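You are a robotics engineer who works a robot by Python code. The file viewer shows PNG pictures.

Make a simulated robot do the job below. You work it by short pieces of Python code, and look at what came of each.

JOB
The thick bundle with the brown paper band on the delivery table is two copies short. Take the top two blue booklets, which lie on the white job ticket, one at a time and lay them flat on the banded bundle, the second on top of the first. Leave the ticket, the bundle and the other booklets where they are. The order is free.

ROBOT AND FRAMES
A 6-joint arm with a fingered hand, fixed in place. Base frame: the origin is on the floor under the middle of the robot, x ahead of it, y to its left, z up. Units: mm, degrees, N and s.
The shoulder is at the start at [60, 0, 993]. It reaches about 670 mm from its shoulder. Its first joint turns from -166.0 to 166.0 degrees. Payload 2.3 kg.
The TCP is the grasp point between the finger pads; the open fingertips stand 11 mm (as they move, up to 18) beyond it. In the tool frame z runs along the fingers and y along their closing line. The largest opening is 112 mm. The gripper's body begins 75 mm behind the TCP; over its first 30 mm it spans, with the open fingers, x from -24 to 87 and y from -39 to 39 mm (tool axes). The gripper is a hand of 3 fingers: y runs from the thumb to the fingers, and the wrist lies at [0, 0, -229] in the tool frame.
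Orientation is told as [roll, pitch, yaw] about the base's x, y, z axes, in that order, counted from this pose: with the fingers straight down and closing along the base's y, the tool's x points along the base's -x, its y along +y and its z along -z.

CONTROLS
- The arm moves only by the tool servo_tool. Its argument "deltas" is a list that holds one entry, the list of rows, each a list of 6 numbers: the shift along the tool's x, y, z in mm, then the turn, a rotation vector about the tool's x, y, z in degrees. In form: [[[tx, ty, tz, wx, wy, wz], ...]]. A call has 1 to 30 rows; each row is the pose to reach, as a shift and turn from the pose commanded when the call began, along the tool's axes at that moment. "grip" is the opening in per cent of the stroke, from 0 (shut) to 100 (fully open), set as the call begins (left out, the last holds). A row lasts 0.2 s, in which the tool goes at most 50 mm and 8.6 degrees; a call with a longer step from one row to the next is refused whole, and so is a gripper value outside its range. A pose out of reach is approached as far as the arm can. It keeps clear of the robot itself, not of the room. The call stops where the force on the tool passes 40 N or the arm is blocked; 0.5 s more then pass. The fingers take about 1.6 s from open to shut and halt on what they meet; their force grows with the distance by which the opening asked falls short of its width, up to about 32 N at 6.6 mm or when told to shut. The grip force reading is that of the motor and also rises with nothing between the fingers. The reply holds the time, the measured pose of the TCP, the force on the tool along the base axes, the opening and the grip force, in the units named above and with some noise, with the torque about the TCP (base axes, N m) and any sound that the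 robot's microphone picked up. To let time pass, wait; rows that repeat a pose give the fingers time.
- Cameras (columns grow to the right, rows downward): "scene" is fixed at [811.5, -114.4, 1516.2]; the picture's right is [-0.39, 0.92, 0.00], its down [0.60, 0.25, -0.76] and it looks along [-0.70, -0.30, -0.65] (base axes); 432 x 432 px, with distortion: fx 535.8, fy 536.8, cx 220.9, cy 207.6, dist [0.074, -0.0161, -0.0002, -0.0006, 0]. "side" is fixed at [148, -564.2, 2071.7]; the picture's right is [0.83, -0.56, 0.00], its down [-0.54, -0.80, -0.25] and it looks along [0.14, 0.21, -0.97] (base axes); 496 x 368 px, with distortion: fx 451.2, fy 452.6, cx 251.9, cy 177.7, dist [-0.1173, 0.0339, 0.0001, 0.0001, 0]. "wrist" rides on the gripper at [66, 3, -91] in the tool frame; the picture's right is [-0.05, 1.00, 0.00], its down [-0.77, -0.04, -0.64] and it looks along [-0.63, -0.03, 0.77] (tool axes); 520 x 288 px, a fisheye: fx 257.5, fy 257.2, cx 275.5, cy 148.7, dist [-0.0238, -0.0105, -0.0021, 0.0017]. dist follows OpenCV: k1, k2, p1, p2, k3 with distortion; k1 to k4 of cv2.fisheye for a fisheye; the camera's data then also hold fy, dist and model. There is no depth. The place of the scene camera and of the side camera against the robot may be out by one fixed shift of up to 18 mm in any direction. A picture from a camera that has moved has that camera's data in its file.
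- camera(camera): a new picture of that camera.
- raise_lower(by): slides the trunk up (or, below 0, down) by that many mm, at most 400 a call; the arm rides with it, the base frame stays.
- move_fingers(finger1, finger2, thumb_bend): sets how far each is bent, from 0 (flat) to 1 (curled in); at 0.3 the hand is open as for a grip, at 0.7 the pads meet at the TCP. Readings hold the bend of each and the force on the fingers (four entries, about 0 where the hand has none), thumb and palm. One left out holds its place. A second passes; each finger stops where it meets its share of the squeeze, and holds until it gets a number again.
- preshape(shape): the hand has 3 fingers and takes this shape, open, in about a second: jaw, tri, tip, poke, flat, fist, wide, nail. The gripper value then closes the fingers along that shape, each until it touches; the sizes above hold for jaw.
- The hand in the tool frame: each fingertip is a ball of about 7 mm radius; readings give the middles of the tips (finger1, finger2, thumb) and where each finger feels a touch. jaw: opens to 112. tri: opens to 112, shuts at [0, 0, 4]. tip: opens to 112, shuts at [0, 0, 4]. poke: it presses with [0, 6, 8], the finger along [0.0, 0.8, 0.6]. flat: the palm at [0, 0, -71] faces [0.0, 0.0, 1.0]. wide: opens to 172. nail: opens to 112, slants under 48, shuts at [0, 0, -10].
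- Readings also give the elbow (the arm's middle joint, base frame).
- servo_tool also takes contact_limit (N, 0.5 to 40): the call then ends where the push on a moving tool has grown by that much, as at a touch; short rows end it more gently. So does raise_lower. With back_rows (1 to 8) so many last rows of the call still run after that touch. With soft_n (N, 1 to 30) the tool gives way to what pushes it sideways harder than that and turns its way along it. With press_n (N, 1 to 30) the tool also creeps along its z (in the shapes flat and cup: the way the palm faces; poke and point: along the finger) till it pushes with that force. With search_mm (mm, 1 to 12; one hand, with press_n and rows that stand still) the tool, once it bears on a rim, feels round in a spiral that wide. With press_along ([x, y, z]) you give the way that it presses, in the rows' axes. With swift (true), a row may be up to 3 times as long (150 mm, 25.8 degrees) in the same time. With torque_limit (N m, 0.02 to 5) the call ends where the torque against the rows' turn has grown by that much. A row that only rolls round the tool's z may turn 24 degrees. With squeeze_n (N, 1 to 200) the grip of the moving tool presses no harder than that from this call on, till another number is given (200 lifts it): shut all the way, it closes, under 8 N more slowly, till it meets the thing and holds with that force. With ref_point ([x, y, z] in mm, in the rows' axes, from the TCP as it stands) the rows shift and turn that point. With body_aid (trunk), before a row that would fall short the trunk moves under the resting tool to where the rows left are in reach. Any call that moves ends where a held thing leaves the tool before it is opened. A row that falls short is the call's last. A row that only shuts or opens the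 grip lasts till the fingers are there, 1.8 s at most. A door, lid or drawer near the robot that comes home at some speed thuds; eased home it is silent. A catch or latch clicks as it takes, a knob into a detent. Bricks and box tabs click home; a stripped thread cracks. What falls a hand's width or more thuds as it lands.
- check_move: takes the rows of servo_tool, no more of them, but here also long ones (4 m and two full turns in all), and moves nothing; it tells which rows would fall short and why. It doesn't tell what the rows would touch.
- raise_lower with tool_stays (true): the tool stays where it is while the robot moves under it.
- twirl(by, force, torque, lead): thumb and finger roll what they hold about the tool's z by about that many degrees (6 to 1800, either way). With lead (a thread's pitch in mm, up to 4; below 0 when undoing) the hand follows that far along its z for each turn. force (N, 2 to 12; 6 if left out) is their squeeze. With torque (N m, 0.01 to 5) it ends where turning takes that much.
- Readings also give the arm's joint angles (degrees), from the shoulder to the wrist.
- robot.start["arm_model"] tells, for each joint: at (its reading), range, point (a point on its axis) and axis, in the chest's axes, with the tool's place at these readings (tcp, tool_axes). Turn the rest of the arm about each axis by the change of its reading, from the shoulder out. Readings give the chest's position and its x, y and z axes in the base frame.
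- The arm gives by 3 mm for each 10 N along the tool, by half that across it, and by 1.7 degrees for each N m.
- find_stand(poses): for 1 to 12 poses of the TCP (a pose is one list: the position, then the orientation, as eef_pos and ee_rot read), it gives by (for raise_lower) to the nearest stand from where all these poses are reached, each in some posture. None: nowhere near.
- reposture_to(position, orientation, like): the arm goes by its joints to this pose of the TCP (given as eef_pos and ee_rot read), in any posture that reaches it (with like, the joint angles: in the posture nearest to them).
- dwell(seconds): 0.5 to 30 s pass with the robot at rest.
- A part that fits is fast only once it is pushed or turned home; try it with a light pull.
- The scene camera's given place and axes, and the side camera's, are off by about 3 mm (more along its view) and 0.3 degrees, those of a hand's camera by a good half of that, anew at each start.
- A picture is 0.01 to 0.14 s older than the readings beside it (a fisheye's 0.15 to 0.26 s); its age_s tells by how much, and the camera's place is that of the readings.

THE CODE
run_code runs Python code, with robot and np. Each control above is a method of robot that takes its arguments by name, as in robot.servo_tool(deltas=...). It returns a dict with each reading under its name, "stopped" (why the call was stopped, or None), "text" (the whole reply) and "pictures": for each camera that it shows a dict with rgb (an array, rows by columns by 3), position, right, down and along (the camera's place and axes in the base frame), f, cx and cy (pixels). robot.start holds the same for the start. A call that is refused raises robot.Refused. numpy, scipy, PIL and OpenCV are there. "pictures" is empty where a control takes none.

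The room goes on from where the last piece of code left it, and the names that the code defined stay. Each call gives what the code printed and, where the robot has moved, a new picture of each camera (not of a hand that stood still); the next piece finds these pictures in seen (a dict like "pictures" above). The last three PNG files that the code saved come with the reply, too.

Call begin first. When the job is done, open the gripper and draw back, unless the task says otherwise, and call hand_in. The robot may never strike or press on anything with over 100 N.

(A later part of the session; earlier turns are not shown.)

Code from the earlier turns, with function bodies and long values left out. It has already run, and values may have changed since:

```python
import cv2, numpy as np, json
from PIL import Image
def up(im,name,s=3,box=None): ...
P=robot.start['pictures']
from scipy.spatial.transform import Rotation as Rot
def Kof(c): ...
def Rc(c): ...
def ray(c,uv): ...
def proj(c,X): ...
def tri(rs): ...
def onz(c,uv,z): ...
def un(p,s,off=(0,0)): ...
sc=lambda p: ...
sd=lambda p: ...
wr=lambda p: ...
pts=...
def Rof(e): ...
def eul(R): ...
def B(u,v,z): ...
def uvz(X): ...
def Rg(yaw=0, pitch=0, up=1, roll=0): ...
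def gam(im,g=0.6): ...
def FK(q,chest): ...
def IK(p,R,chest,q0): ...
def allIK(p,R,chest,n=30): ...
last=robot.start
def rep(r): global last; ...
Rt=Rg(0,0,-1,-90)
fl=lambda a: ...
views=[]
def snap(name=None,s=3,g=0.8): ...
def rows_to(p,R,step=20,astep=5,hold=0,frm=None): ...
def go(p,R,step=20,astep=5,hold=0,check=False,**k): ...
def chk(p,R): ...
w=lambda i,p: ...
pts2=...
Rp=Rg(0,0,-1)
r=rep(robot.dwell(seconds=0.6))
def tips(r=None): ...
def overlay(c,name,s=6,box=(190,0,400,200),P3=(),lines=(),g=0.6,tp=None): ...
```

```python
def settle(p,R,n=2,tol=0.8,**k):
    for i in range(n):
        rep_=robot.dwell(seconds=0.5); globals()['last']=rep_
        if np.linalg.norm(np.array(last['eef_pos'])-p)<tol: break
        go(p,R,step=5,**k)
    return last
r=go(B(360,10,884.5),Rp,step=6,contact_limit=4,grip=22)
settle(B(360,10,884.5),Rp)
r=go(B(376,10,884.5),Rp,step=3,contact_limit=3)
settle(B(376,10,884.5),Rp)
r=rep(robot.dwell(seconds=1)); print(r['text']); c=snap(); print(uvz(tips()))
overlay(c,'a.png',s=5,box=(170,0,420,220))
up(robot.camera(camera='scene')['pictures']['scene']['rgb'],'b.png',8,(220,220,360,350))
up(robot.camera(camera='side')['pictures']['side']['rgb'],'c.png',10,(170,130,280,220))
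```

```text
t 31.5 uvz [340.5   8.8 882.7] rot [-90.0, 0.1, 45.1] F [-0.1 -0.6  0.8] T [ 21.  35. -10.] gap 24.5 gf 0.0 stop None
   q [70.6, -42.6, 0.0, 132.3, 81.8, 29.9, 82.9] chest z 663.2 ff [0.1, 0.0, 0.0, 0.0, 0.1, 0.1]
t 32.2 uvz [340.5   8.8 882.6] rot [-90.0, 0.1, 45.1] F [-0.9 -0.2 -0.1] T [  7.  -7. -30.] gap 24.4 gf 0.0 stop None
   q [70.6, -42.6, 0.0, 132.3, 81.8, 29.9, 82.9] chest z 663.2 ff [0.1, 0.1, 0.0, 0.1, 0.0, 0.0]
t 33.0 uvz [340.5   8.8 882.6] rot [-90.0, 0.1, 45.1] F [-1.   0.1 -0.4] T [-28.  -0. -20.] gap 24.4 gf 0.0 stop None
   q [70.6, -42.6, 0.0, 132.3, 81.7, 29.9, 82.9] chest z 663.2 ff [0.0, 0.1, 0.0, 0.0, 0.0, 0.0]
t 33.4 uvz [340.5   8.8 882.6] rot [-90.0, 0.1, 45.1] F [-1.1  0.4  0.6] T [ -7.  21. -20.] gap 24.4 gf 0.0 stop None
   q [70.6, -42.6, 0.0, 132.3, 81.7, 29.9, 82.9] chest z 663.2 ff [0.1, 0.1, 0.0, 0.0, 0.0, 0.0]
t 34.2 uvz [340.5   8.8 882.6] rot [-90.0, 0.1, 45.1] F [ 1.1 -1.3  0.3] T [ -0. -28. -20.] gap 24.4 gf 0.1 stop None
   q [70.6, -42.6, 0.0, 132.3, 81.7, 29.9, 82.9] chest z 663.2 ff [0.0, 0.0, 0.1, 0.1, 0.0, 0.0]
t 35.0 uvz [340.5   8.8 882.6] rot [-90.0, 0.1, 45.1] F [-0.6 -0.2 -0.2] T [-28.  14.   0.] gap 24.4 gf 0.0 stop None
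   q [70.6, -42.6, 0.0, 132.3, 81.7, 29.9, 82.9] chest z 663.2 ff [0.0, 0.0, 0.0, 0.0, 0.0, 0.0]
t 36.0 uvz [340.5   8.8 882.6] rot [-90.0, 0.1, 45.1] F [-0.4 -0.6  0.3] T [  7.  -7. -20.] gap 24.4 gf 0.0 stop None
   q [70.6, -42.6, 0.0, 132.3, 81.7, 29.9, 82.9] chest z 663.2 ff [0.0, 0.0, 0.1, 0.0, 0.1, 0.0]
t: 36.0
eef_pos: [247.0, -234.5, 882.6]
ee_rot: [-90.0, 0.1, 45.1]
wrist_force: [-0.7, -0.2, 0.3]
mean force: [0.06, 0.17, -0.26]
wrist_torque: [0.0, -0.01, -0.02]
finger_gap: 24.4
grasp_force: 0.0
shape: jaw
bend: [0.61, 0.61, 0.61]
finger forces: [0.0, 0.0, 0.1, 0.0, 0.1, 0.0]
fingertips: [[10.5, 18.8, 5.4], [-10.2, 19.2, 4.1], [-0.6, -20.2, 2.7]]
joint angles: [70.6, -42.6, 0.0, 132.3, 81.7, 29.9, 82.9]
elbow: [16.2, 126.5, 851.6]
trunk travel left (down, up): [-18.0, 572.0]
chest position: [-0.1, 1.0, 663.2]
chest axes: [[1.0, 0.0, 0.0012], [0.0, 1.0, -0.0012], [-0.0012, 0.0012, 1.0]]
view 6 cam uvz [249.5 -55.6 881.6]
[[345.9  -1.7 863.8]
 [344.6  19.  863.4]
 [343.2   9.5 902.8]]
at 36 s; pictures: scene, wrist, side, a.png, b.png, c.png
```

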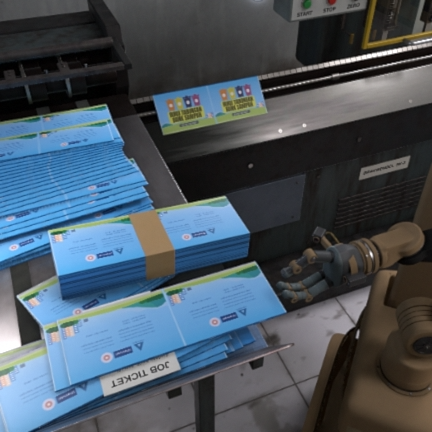

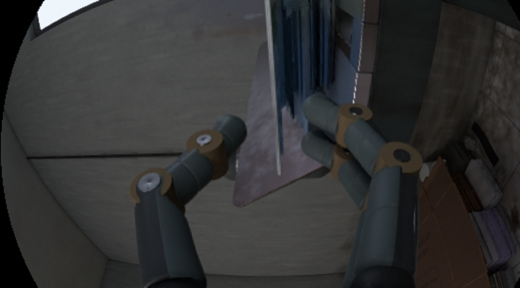

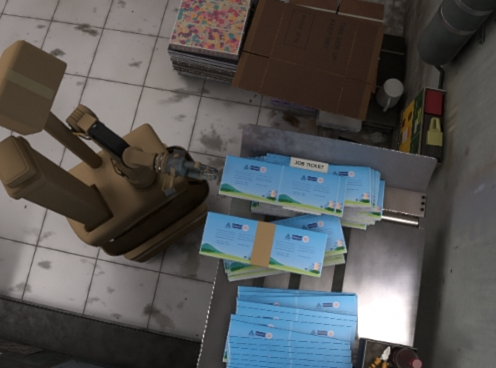

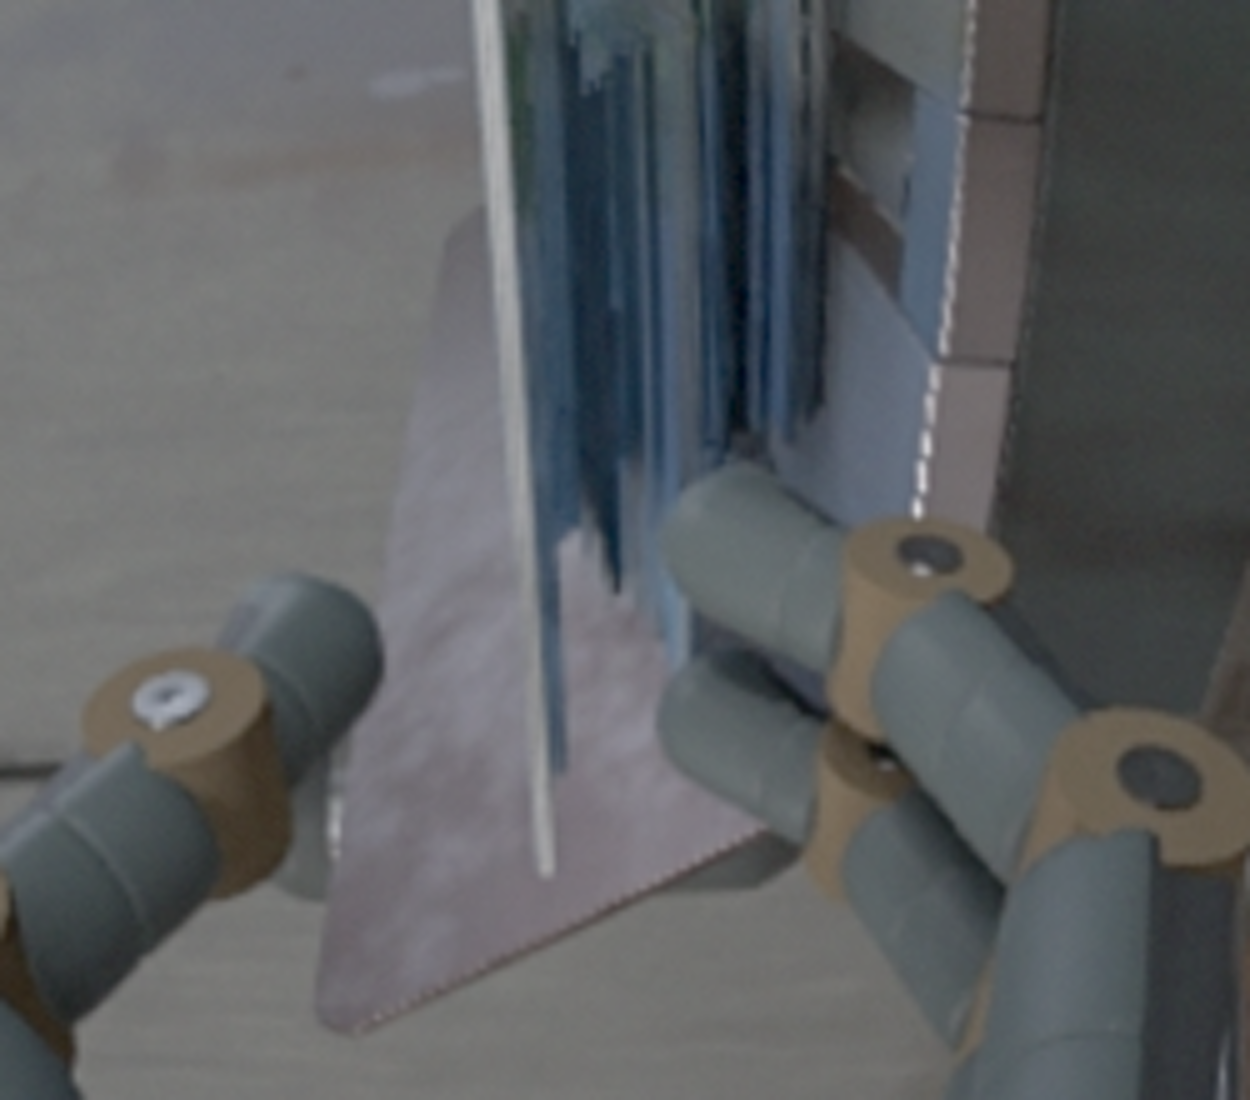

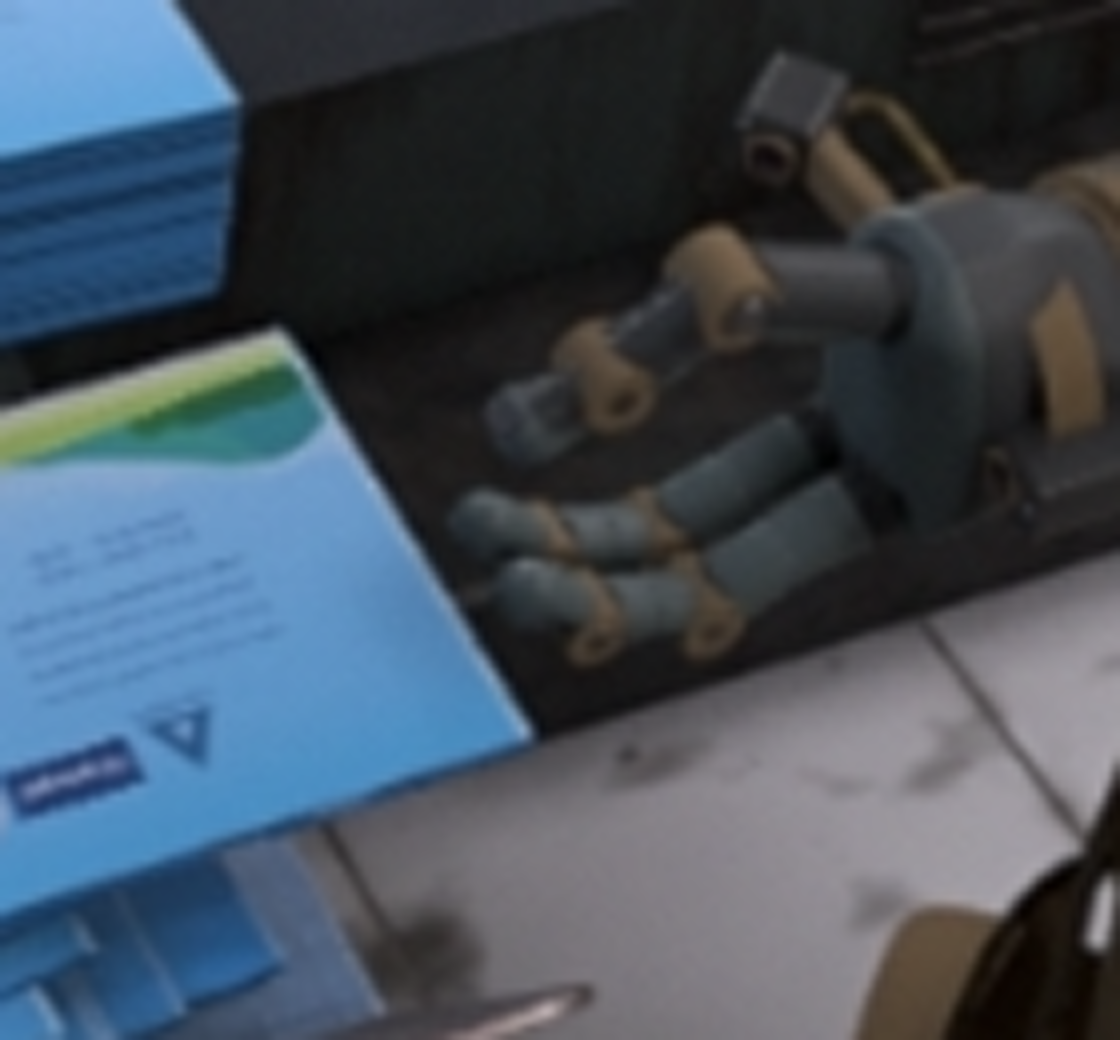

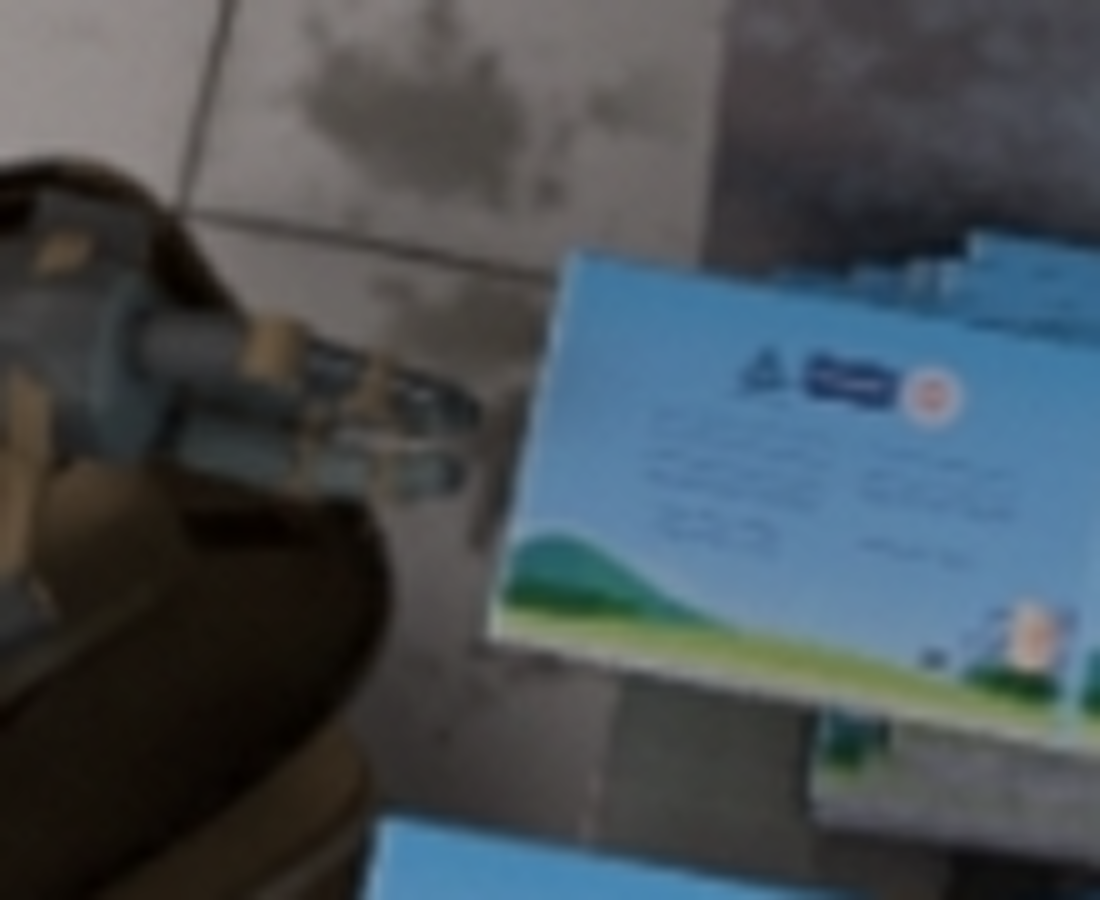

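```python
chk(B(376,10,884.5),Rp)
r=go(B(350,10,884.5),Rp,step=3); print(r['text'])
```

```text
would fall short: row 1, 2 (row 1: the arm would meet the robot's body; short by 18.0 mm and 0.0 degrees; another posture of the arm reaches the last pose; with body_aid the robot looks for a place from which the rows are in reach)
fingertips at the last pose, as now bent (base frame): [[270.0, -269.0, 866.0], [284.0, -254.0, 866.0], [276.0, -261.0, 905.0]]
t 36.5 uvz [340.5   8.8 882.6] rot [-90.0, 0.1, 45.1] F [-0.4  0.4  1.3] T [-21.  21. -20.] gap 24.4 gf 0.0 stop None
   q [70.6, -42.6, 0.0, 132.3, 81.7, 29.9, 82.9] chest z 663.2 ff [0.0, 0.0, 0.1, 0.0, 0.0, 0.0]
t: 36.5
eef_pos: [247.0, -234.5, 882.6]
ee_rot: [-90.0, 0.1, 45.1]
wrist_force: [0.0, 0.6, 1.3]
wrist_torque: [0.0, 0.03, -0.02]
finger_gap: 24.4
grasp_force: 0.0
shape: jaw
bend: [0.61, 0.61, 0.61]
finger forces: [0.0, 0.0, 0.1, 0.0, 0.0, 0.0]
fingertips: [[10.5, 18.8, 5.4], [-10.2, 19.2, 4.1], [-0.6, -20.2, 2.7]]
joint angles: [70.6, -42.6, 0.0, 132.3, 81.7, 29.9, 82.9]
elbow: [16.2, 126.5, 851.6]
out of reach, approached as far as the arm can: row 2 (row 2: the arm would meet the robot's body; short by 5.0 mm and 0.0 degrees)
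joints allow a turn about the tool's z of: [90.0, 0.0]
trunk travel left (down, up): [-18.0, 572.0]
chest position: [-0.1, 1.0, 663.2]
chest axes: [[1.0, 0.0, 0.0012], [0.0, 1.0, -0.0012], [-0.0012, 0.0012, 1.0]]
at 37 s; pictures: scene, wrist, side
```

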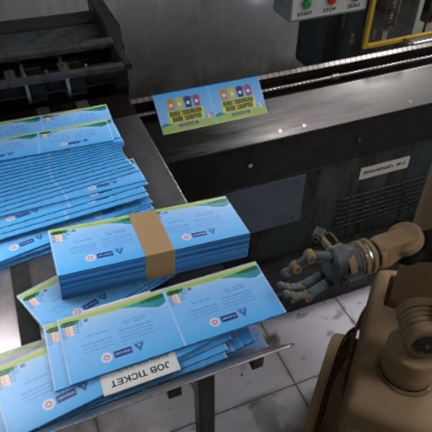

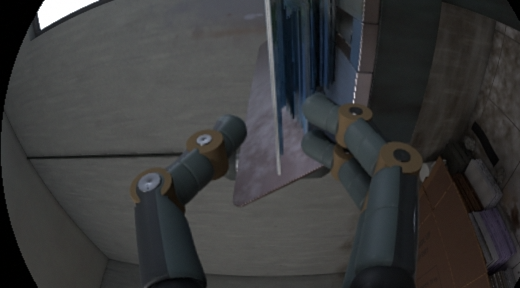

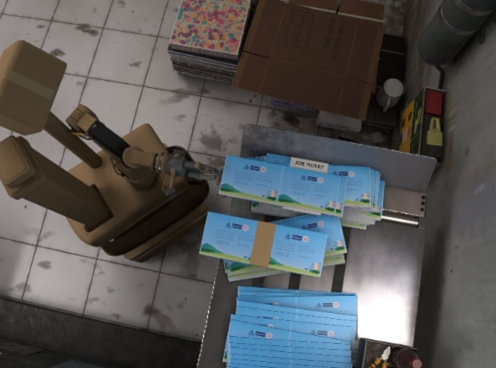

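```python
def chkpath(poses):
    p0=np.array(last['eef_pos']);Rn=Rof(last['ee_rot'])
    rows=[fl(np.r_[Rn.T@(p-p0),np.degrees(Rot.from_matrix(Rn.T@R).as_rotvec())]) for p,R in poses]
    return robot.check_move(deltas=[rows])['text'].split('\nfingertips')[0]
print(uvz(onz(P['side'],un((178,395),3),850)),onz(P['side'],un((178,395),3),850))
for yaw,v in [(0,-10),(0,-20),(5,0),(5,-5),(8,-10),(10,-16),(15,-25)]:
  for pitch in (-10,):
    R=Rg(yaw,0,-1);R2=Rg(yaw,pitch,-1);dv=v-10
    poses=[(B(335,v,884),R),(B(380,v,884),R),(B(400,v,880),R),(B(380,v,890),R2),(B(380,v,950),R2),(B(340,-157+dv,950),R2),(B(340,-157+dv,895),R2),(B(340,-157+dv,895),R),(B(300,-157+dv,895),R)]
    print(yaw,v,pitch,chkpath(poses))
```

```text
[-138.8   45.5  850. ] [-66.  130.3 850. ]
0 -10 -10 every row is in reach
0 -20 -10 every row is in reach
5 0 -10 every row is in reach
5 -5 -10 every row is in reach
8 -10 -10 every row is in reach
10 -16 -10 every row is in reach
15 -25 -10 every row is in reach
at 37 s; pictures: scene, wrist, side
```

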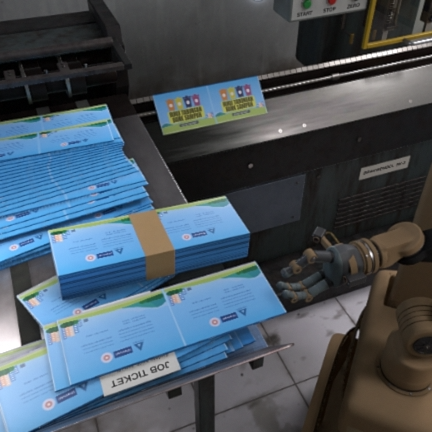

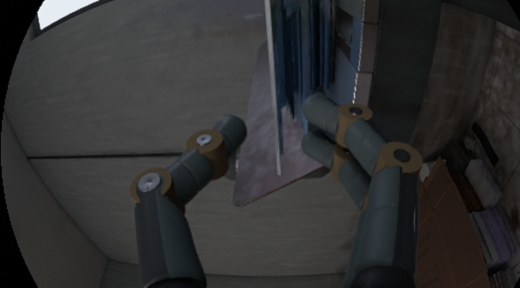

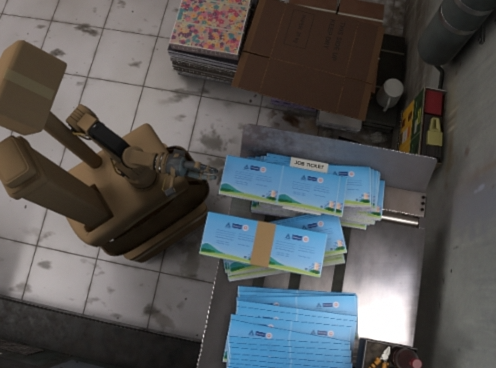

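```python
_rep=rep
def rep(r):
    _rep(r)
    for l in r['text'].split('\n'):
        if any(s in l for s in ('out of reach','sound','touch','heard','slip','left the')): print('   !',l)
    return r
Rp=Rg(5,0,-1); vg=-3
r=go(B(340,vg,884.5),Rp,step=4,astep=1.5)
r=go(B(358,vg,884.5),Rp,step=4,contact_limit=4)
settle(B(358,vg,884.5),Rp)
r=go(B(375.5,vg,884.5),Rp,step=3,contact_limit=3)
settle(B(375.5,vg,884.5),Rp)
r=rep(robot.dwell(seconds=1)); c=snap(); print(uvz(tips()))
def looks(box=(150,0,400,240)):
    c=snap()
    overlay(c,'a.png',s=4,box=box)
    up(robot.camera(camera='scene')['pictures']['scene']['rgb'],'b.png',3,(0,150,400,432))
    up(robot.camera(camera='side')['pictures']['side']['rgb'],'c.png',4,(140,120,420,310))
    return c
overlay(c,'a.png',s=5,box=(170,0,420,260))
up(robot.camera(camera='scene')['pictures']['scene']['rgb'],'b.png',8,(220,220,360,350))
up(robot.camera(camera='side')['pictures']['side']['rgb'],'c.png',10,(170,130,280,220))
```

```text
t 37.7 uvz [340.7  -2.3 884.2] rot [-90.0, 0.2, 49.7] F [-1.1  0.8 -0.5] T [ 0.  0. 10.] gap 24.4 gf 0.0 stop None
   q [86.5, -37.8, 0.0, 129.9, 77.5, 53.9, 72.9] chest z 663.2 ff [0.1, 0.0, 0.1, 0.1, 0.1, 0.1]
t 39.1 uvz [357.9  -1.1 884.1] rot [-90.0, 0.1, 50.2] F [0.6 0.4 0. ] T [ 0. 28. 20.] gap 24.4 gf 0.1 stop None
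   q [80.7, -33.9, 0.0, 128.0, 82.2, 47.7, 71.2] chest z 663.2 ff [0.0, 0.1, 0.0, 0.1, 0.0, 0.0]
t 40.3 uvz [356.8  -3.4 885.6] rot [-90.0, -0.4, 50.2] F [-0.  -0.8 -1. ] T [-35.  -7.  30.] gap 24.4 gf 0.1 stop None
   q [81.6, -33.7, 0.0, 127.7, 81.6, 48.8, 71.6] chest z 663.2 ff [0.1, 0.0, 0.1, 0.1, 0.1, 0.1]
t 41.3 uvz [359.8  -3.5 883.7] rot [-90.0, 0.0, 50.1] F [ 1.1 -0.6  0.5] T [ 14.  14. -10.] gap 24.4 gf 0.0 stop None
   q [81.1, -33.4, 0.0, 127.9, 82.3, 48.1, 70.7] chest z 663.2 ff [0.1, 0.0, 0.0, 0.0, 0.0, 0.0]
t 42.8 uvz [375.   -2.1 885.6] rot [-90.0, 0.1, 50.1] F [-0.5 -1.5  0. ] T [  0.  14. -30.] gap 24.4 gf 0.0 stop None
   q [76.5, -30.0, 0.0, 125.7, 86.1, 42.9, 69.5] chest z 663.2 ff [0.0, 0.0, 0.0, 0.0, 0.1, 0.0]
t 43.8 uvz [375.7  -3.6 884.1] rot [-90.1, 0.1, 49.6] F [ 0.   0.4 -0.9] T [ 7. -7.  0.] gap 24.4 gf 0.0 stop None
   q [76.1, -30.1, 0.0, 126.3, 87.6, 41.9, 68.7] chest z 663.2 ff [0.0, 0.0, 0.0, 0.0, 0.0, 0.0]
t 45.0 uvz [375.4  -3.2 884.6] rot [-90.1, 0.2, 50.2] F [-2.1 -0.2 -0.7] T [-14. -14.  20.] gap 24.4 gf 0.1 stop None
   q [76.7, -29.9, 0.0, 126.0, 86.8, 43.3, 68.5] chest z 663.2 ff [0.0, 0.0, 0.0, 0.0, 0.0, 0.1]
t 46.0 uvz [376.   -3.2 884.1] rot [-90.1, 0.1, 50.2] F [ 0.7 -0.6  0.3] T [-28.  14. -10.] gap 24.4 gf 0.0 stop None
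   q [76.7, -29.9, 0.0, 126.0, 86.8, 43.3, 68.5] chest z 663.2 ff [0.0, 0.1, 0.0, 0.0, 0.1, 0.0]
view 7 cam uvz [291.3 -75.1 882. ]
[[382.3 -13.2 865.3]
 [379.2   7.3 864.9]
 [378.6  -2.3 904.3]]
at 46 s; pictures: scene, wrist, side, a.png, b.png, c.png
```

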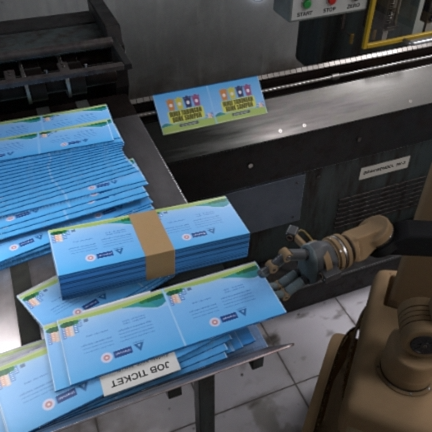

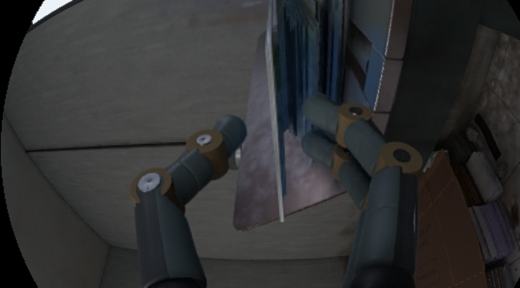

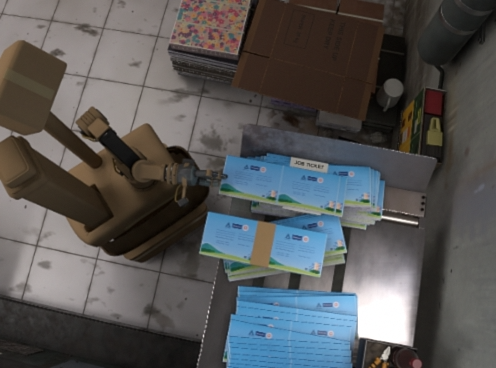

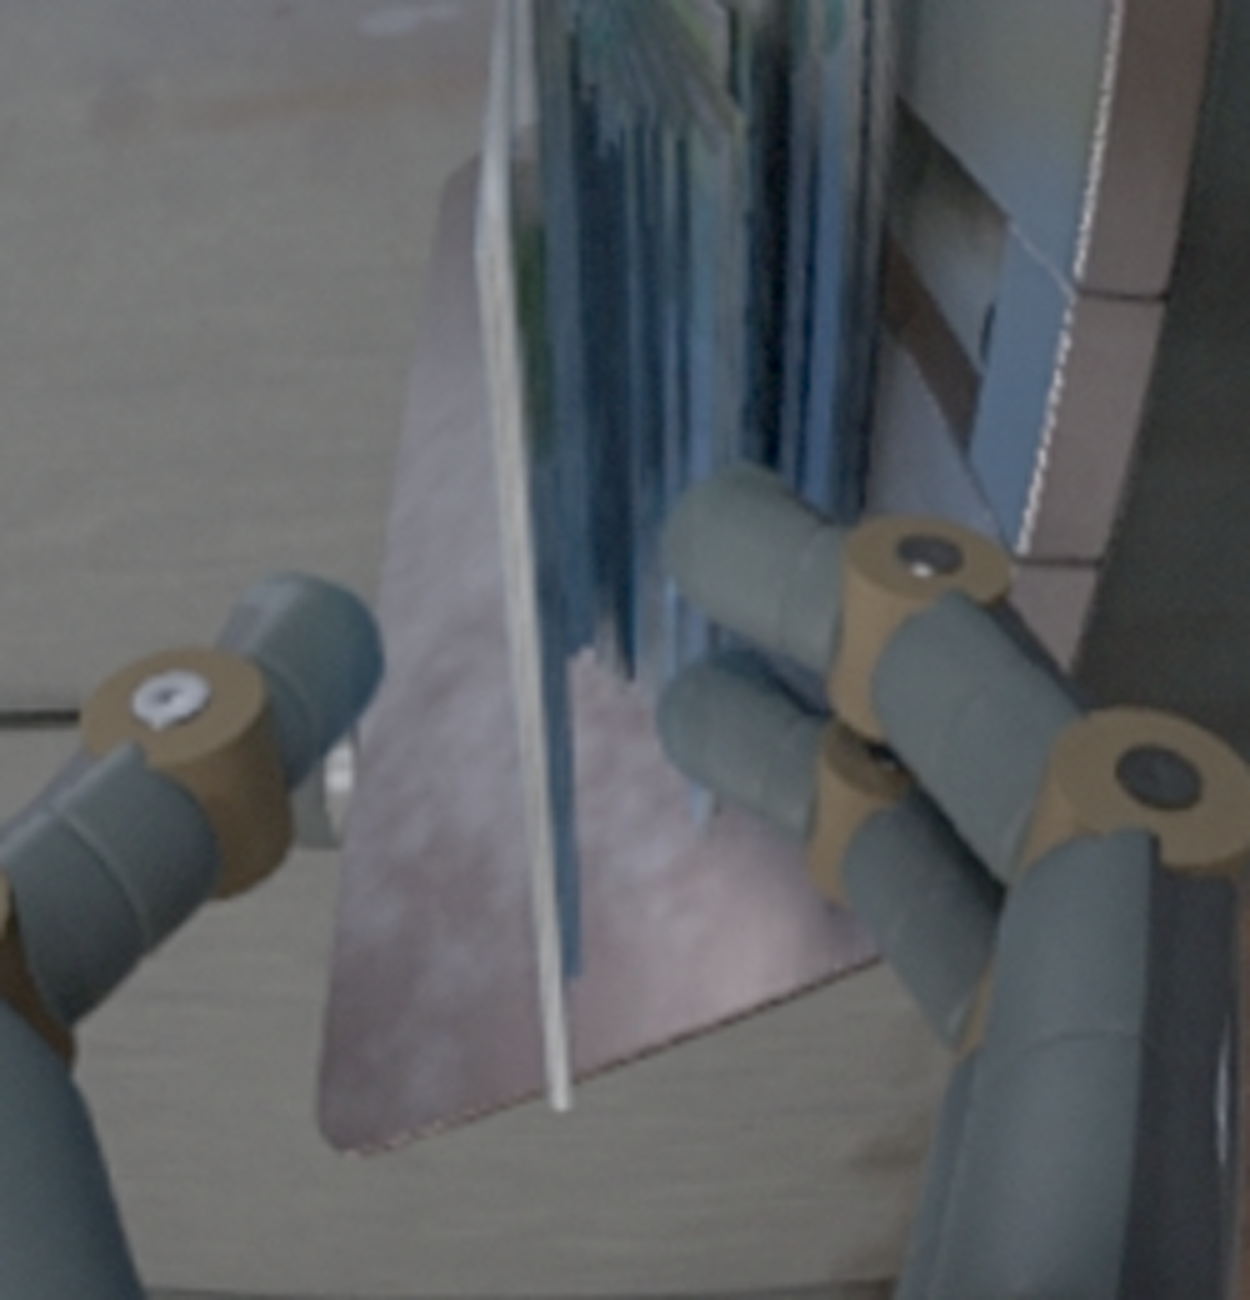

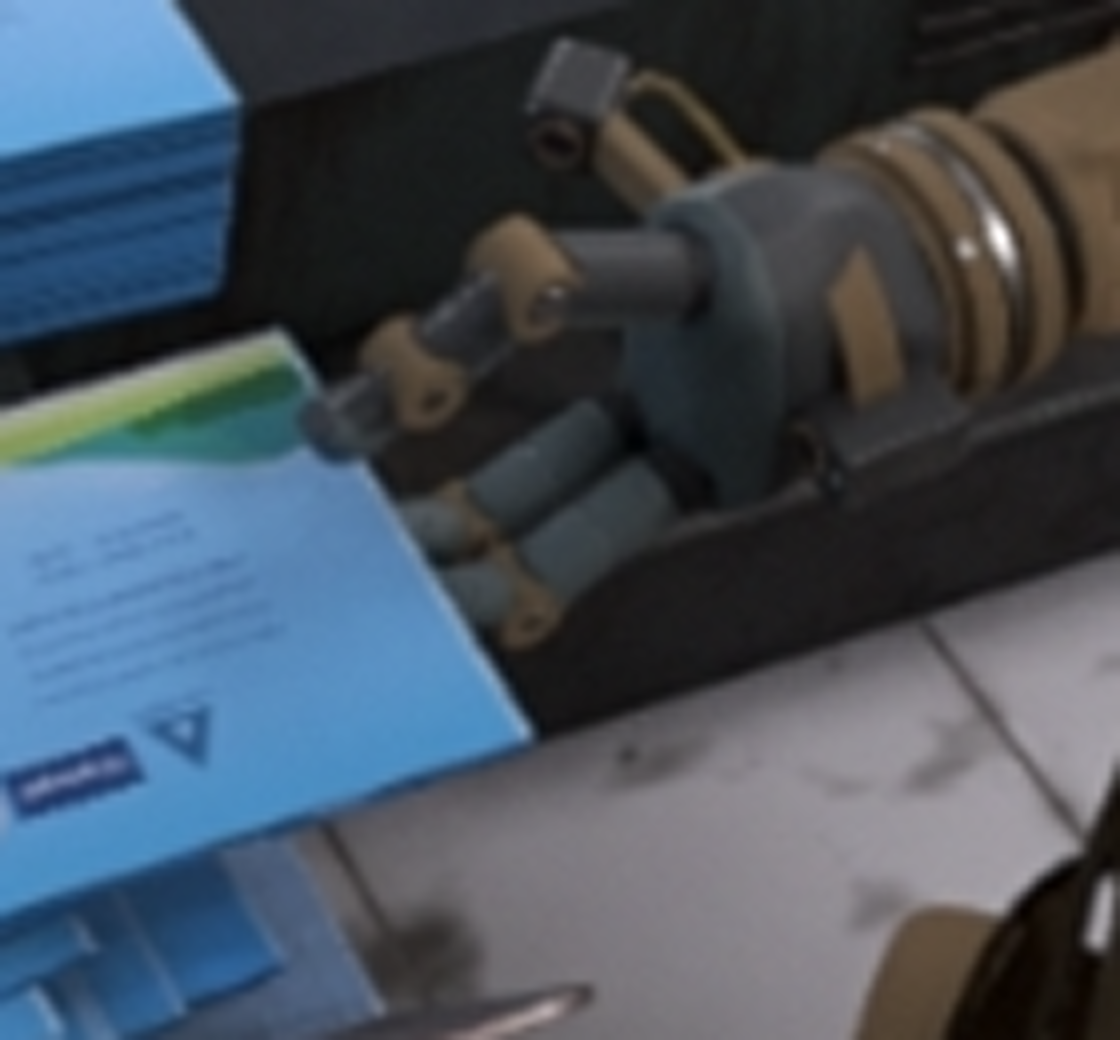

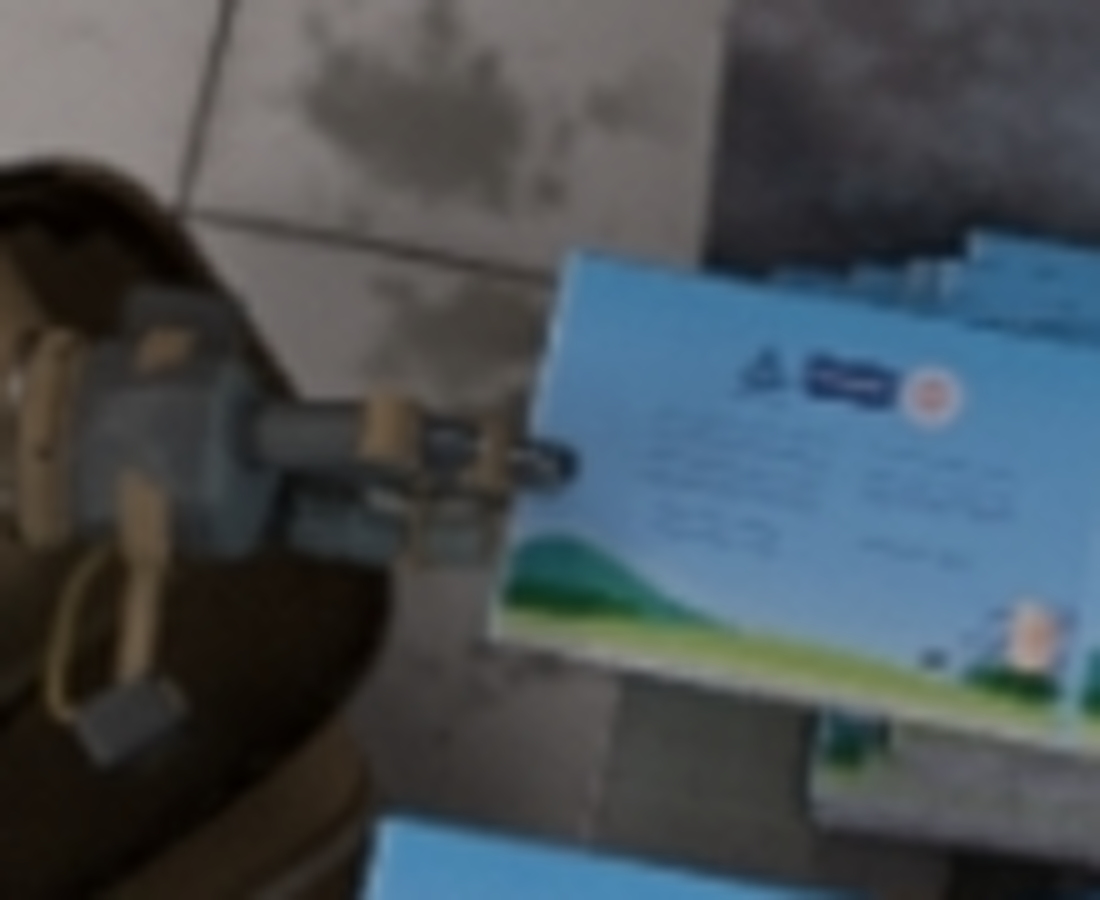

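```python
def still(n=3,**k): return rep(robot.servo_tool(deltas=[[[0,0,0,0,0,0]]*n],**k))
r=still(3,grip=8); c=snap(); overlay(c,'d.png',s=4,box=(150,0,400,240))
r=still(6,grip=0); r=rep(robot.dwell(seconds=1.5)); print(r['text'])
c=looks()
```

```text
t 47.7 uvz [376.   -3.2 884.1] rot [-90.1, 0.1, 50.2] F [ 0.6 -0.1 -0.7] T [ 14.  14. -10.] gap 7.0 gf 2.4 stop None
   q [76.7, -29.9, 0.0, 126.0, 86.8, 43.3, 68.5] chest z 663.2 ff [0.2, 0.1, 0.1, 0.0, 0.4, 0.0]
   ! touch: [-, -, [0.4, -1.1, 2.3]]
view 8 cam uvz [291.3 -75.  882. ]
t 49.2 uvz [376.   -3.1 883.9] rot [-90.0, 0.2, 50.2] F [-0.1 -0.3  0.1] T [  7.  78. -20.] gap 5.7 gf 31.7 stop None
   q [76.7, -29.9, 0.0, 126.0, 86.7, 43.3, 68.7] chest z 663.2 ff [13.1, 13.2, 0.0, 0.0, 26.0, 0.1]
   ! touch: [[9.3, 1.5, 1.9], [-10.4, 2.3, 2.8], [-0.1, 0.3, 2.1]]
t 50.7 uvz [376.   -3.1 883.9] rot [-90.0, 0.2, 50.2] F [-0.8 -0.5  0.1] T [-28.  71.   0.] gap 5.7 gf 32.2 stop None
   q [76.7, -29.9, 0.0, 126.0, 86.7, 43.3, 68.7] chest z 663.2 ff [13.0, 13.1, 0.0, 0.1, 26.0, 0.1]
   ! touch: [[10.8, 1.6, 2.2], [-9.8, 2.4, 2.7], [0.3, -0.2, 1.2]]
t: 50.7
eef_pos: [263.7, -268.1, 883.9]
ee_rot: [-90.0, 0.2, 50.2]
wrist_force: [-0.9, 0.2, 0.1]
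mean force: [0.01, -0.03, 0.06]
wrist_torque: [0.03, 0.07, 0.0]
finger_gap: 5.7
grasp_force: 32.2
shape: jaw
bend: [0.71, 0.71, 0.69]
finger forces: [13.0, 13.1, 0.0, 0.1, 26.0, 0.1]
fingertips: [[10.5, 4.1, 2.4], [-9.8, 5.9, 2.7], [-0.2, -4.9, 1.1]]
touch: [[10.8, 1.6, 2.2], [-9.8, 2.4, 2.7], [0.3, -0.2, 1.2]]
joint angles: [76.7, -29.9, 0.0, 126.0, 86.7, 43.3, 68.7]
elbow: [40.3, 88.6, 873.6]
trunk travel left (down, up): [-18.0, 572.0]
chest position: [-0.0, 0.8, 663.2]
chest axes: [[1.0, 0.0, 0.0011], [0.0, 1.0, -0.001], [-0.0011, 0.001, 1.0]]
view 9 cam uvz [291.3 -75.1 882. ]
at 51 s; pictures: scene, wrist, side, a.png, b.png, c.png
```

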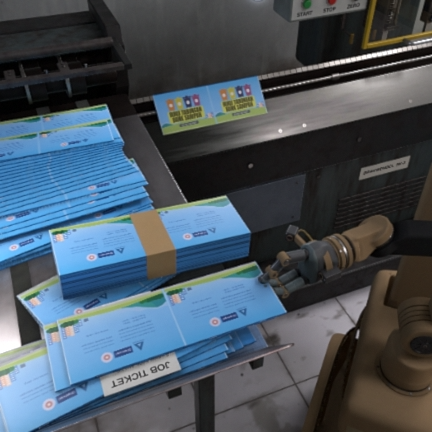

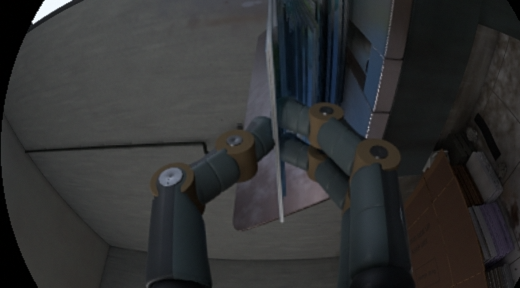

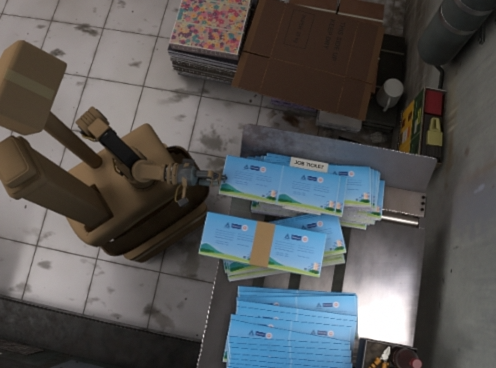

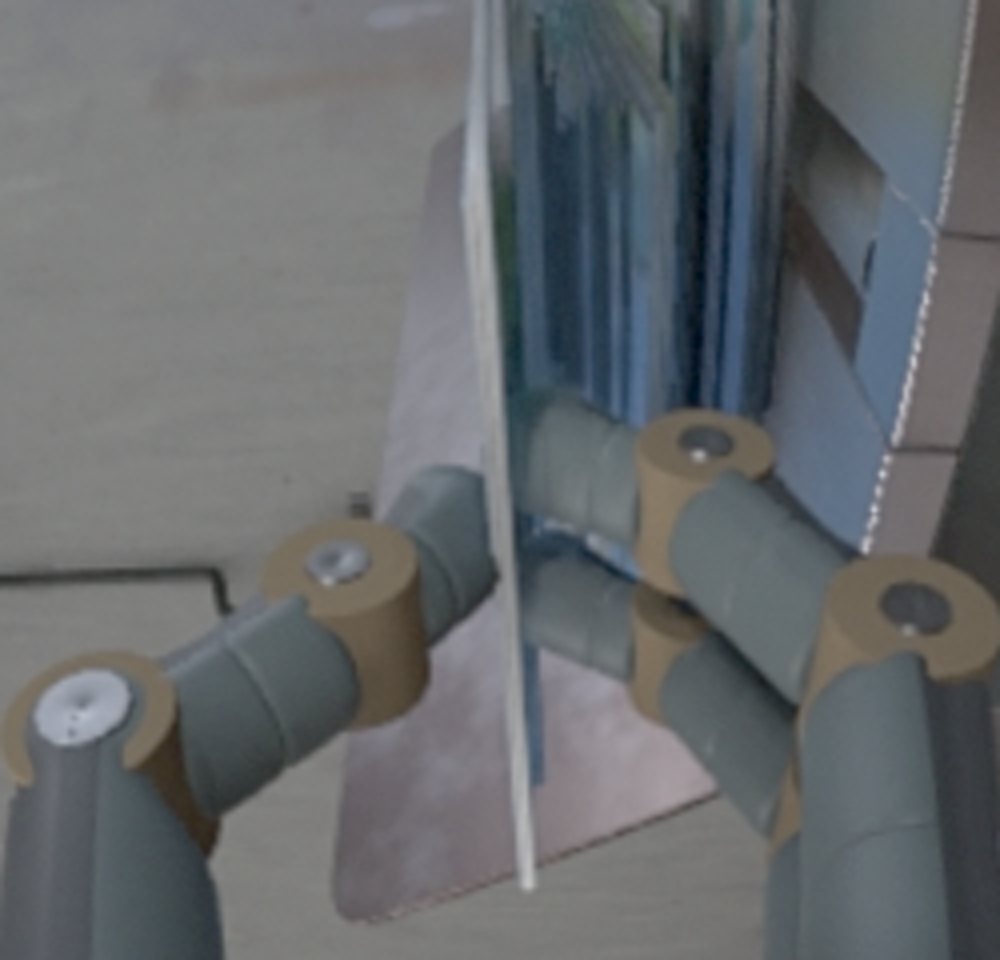

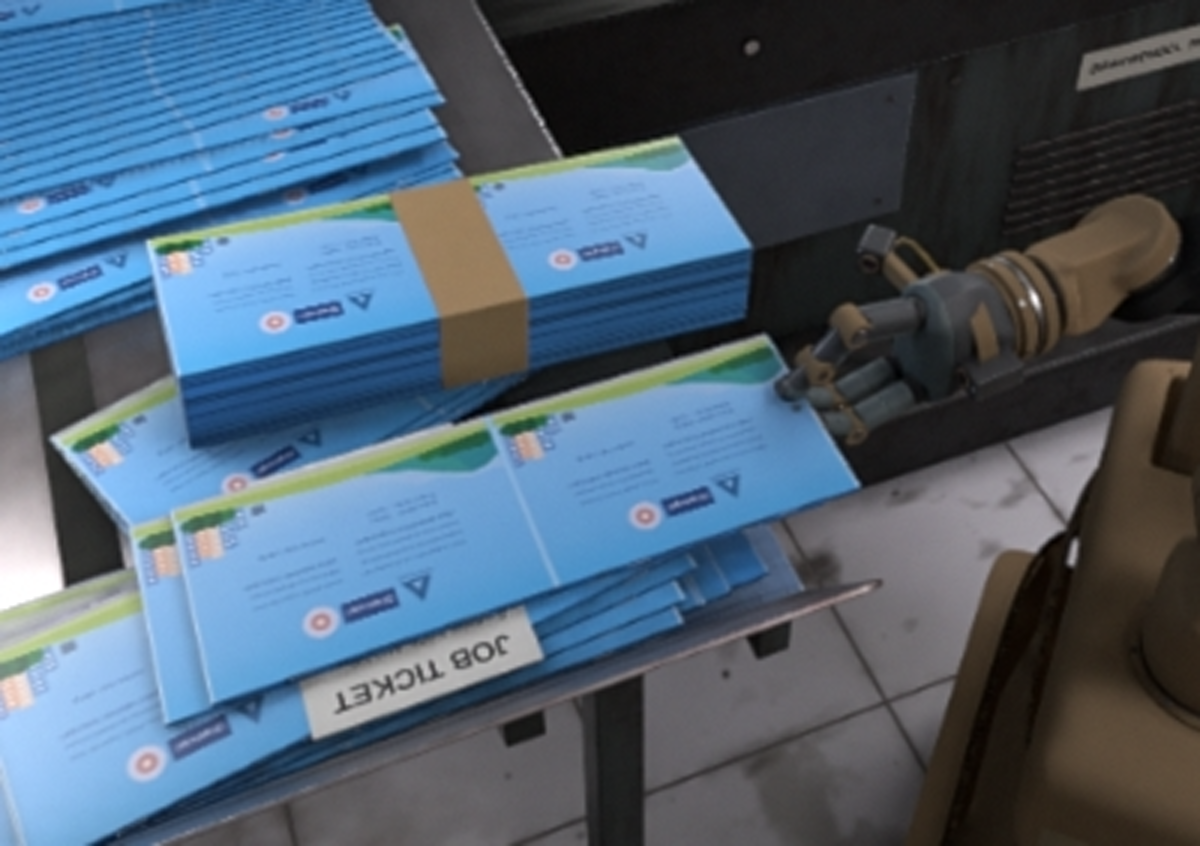

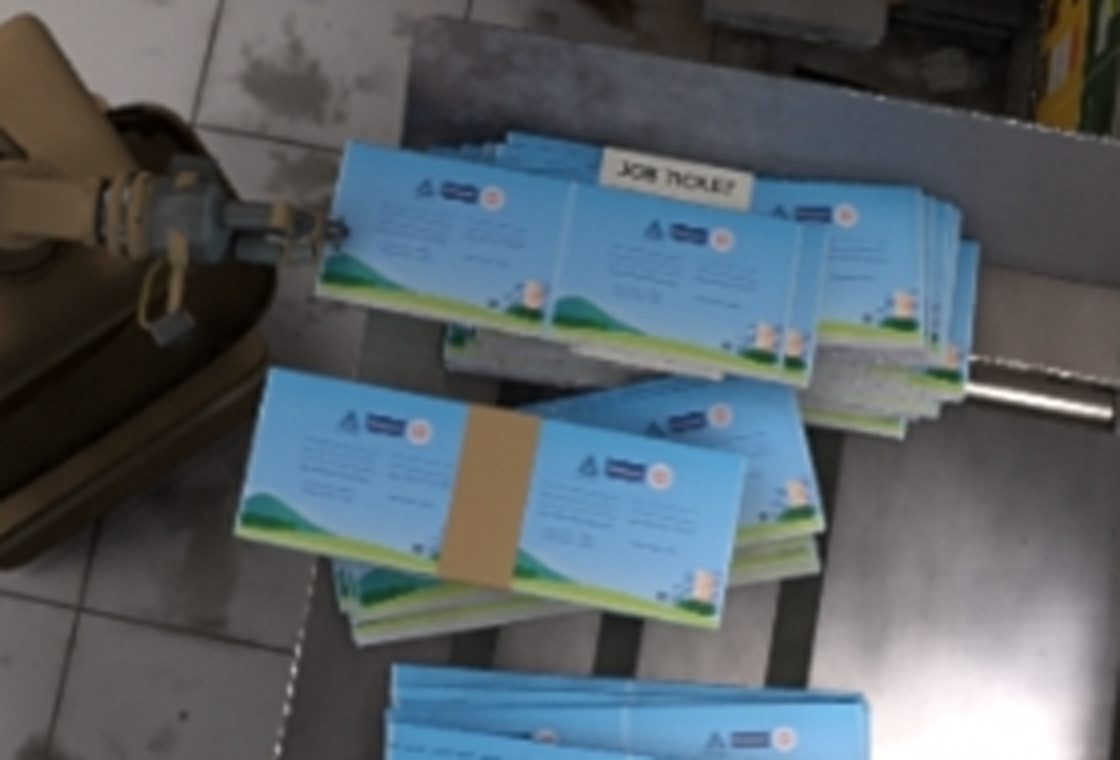

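```python
def rel(d,rot=(0,0,0),n=5,hold=0,**k):
    # d: shift in uvz, rot: rotation vector in uvz (deg)
    Rn=Rof(last['ee_rot']); a=np.r_[Rn.T@B(*d),Rn.T@B(*rot)]
    rows=[fl(a*(i+1)/n) for i in range(n)]; rows+= [rows[-1]]*hold
    return rep(robot.servo_tool(deltas=[rows],**k))
r=rel((0,0,12),n=6); r=rep(robot.dwell(seconds=2)); print(r['mean force'],r['fingertips'])
c=looks()
```

```text
t 52.4 uvz [374.3  -4.  897.4] rot [-90.0, 0.1, 50.2] F [-0.1 -0.6 -0.7] T [-42.  57.   0.] gap 5.7 gf 32.3 stop None
   q [77.0, -29.8, 0.0, 122.4, 82.1, 43.2, 74.4] chest z 663.2 ff [13.2, 13.1, 0.1, 0.0, 26.0, 0.0]
   ! touch: [[9.8, 2.2, 1.6], [-10.2, 1.5, 3.3], [0.1, -0.3, 0.1]]
t 54.4 uvz [372.9  -4.6 896.5] rot [-90.0, 0.1, 50.2] F [-0.6 -0.6 -0.6] T [14. 42. 20.] gap 5.7 gf 32.5 stop None
   q [77.3, -29.8, 0.0, 122.6, 82.2, 43.5, 74.1] chest z 663.2 ff [13.2, 13.7, 0.0, 0.1, 26.4, 0.1]
   ! touch: [[10.6, 0.6, 1.6], [-9.8, 1.5, 2.1], [0.3, -0.9, 1.2]]
[-0.11, -0.22, -0.29] [[10.5, 4.1, 2.4], [-9.4, 4.2, 2.8], [-0.2, -4.9, 1.1]]
view 10 cam uvz [291.  -77.8 895. ]
at 54 s; pictures: scene, wrist, side, a.png, b.png, c.png
```

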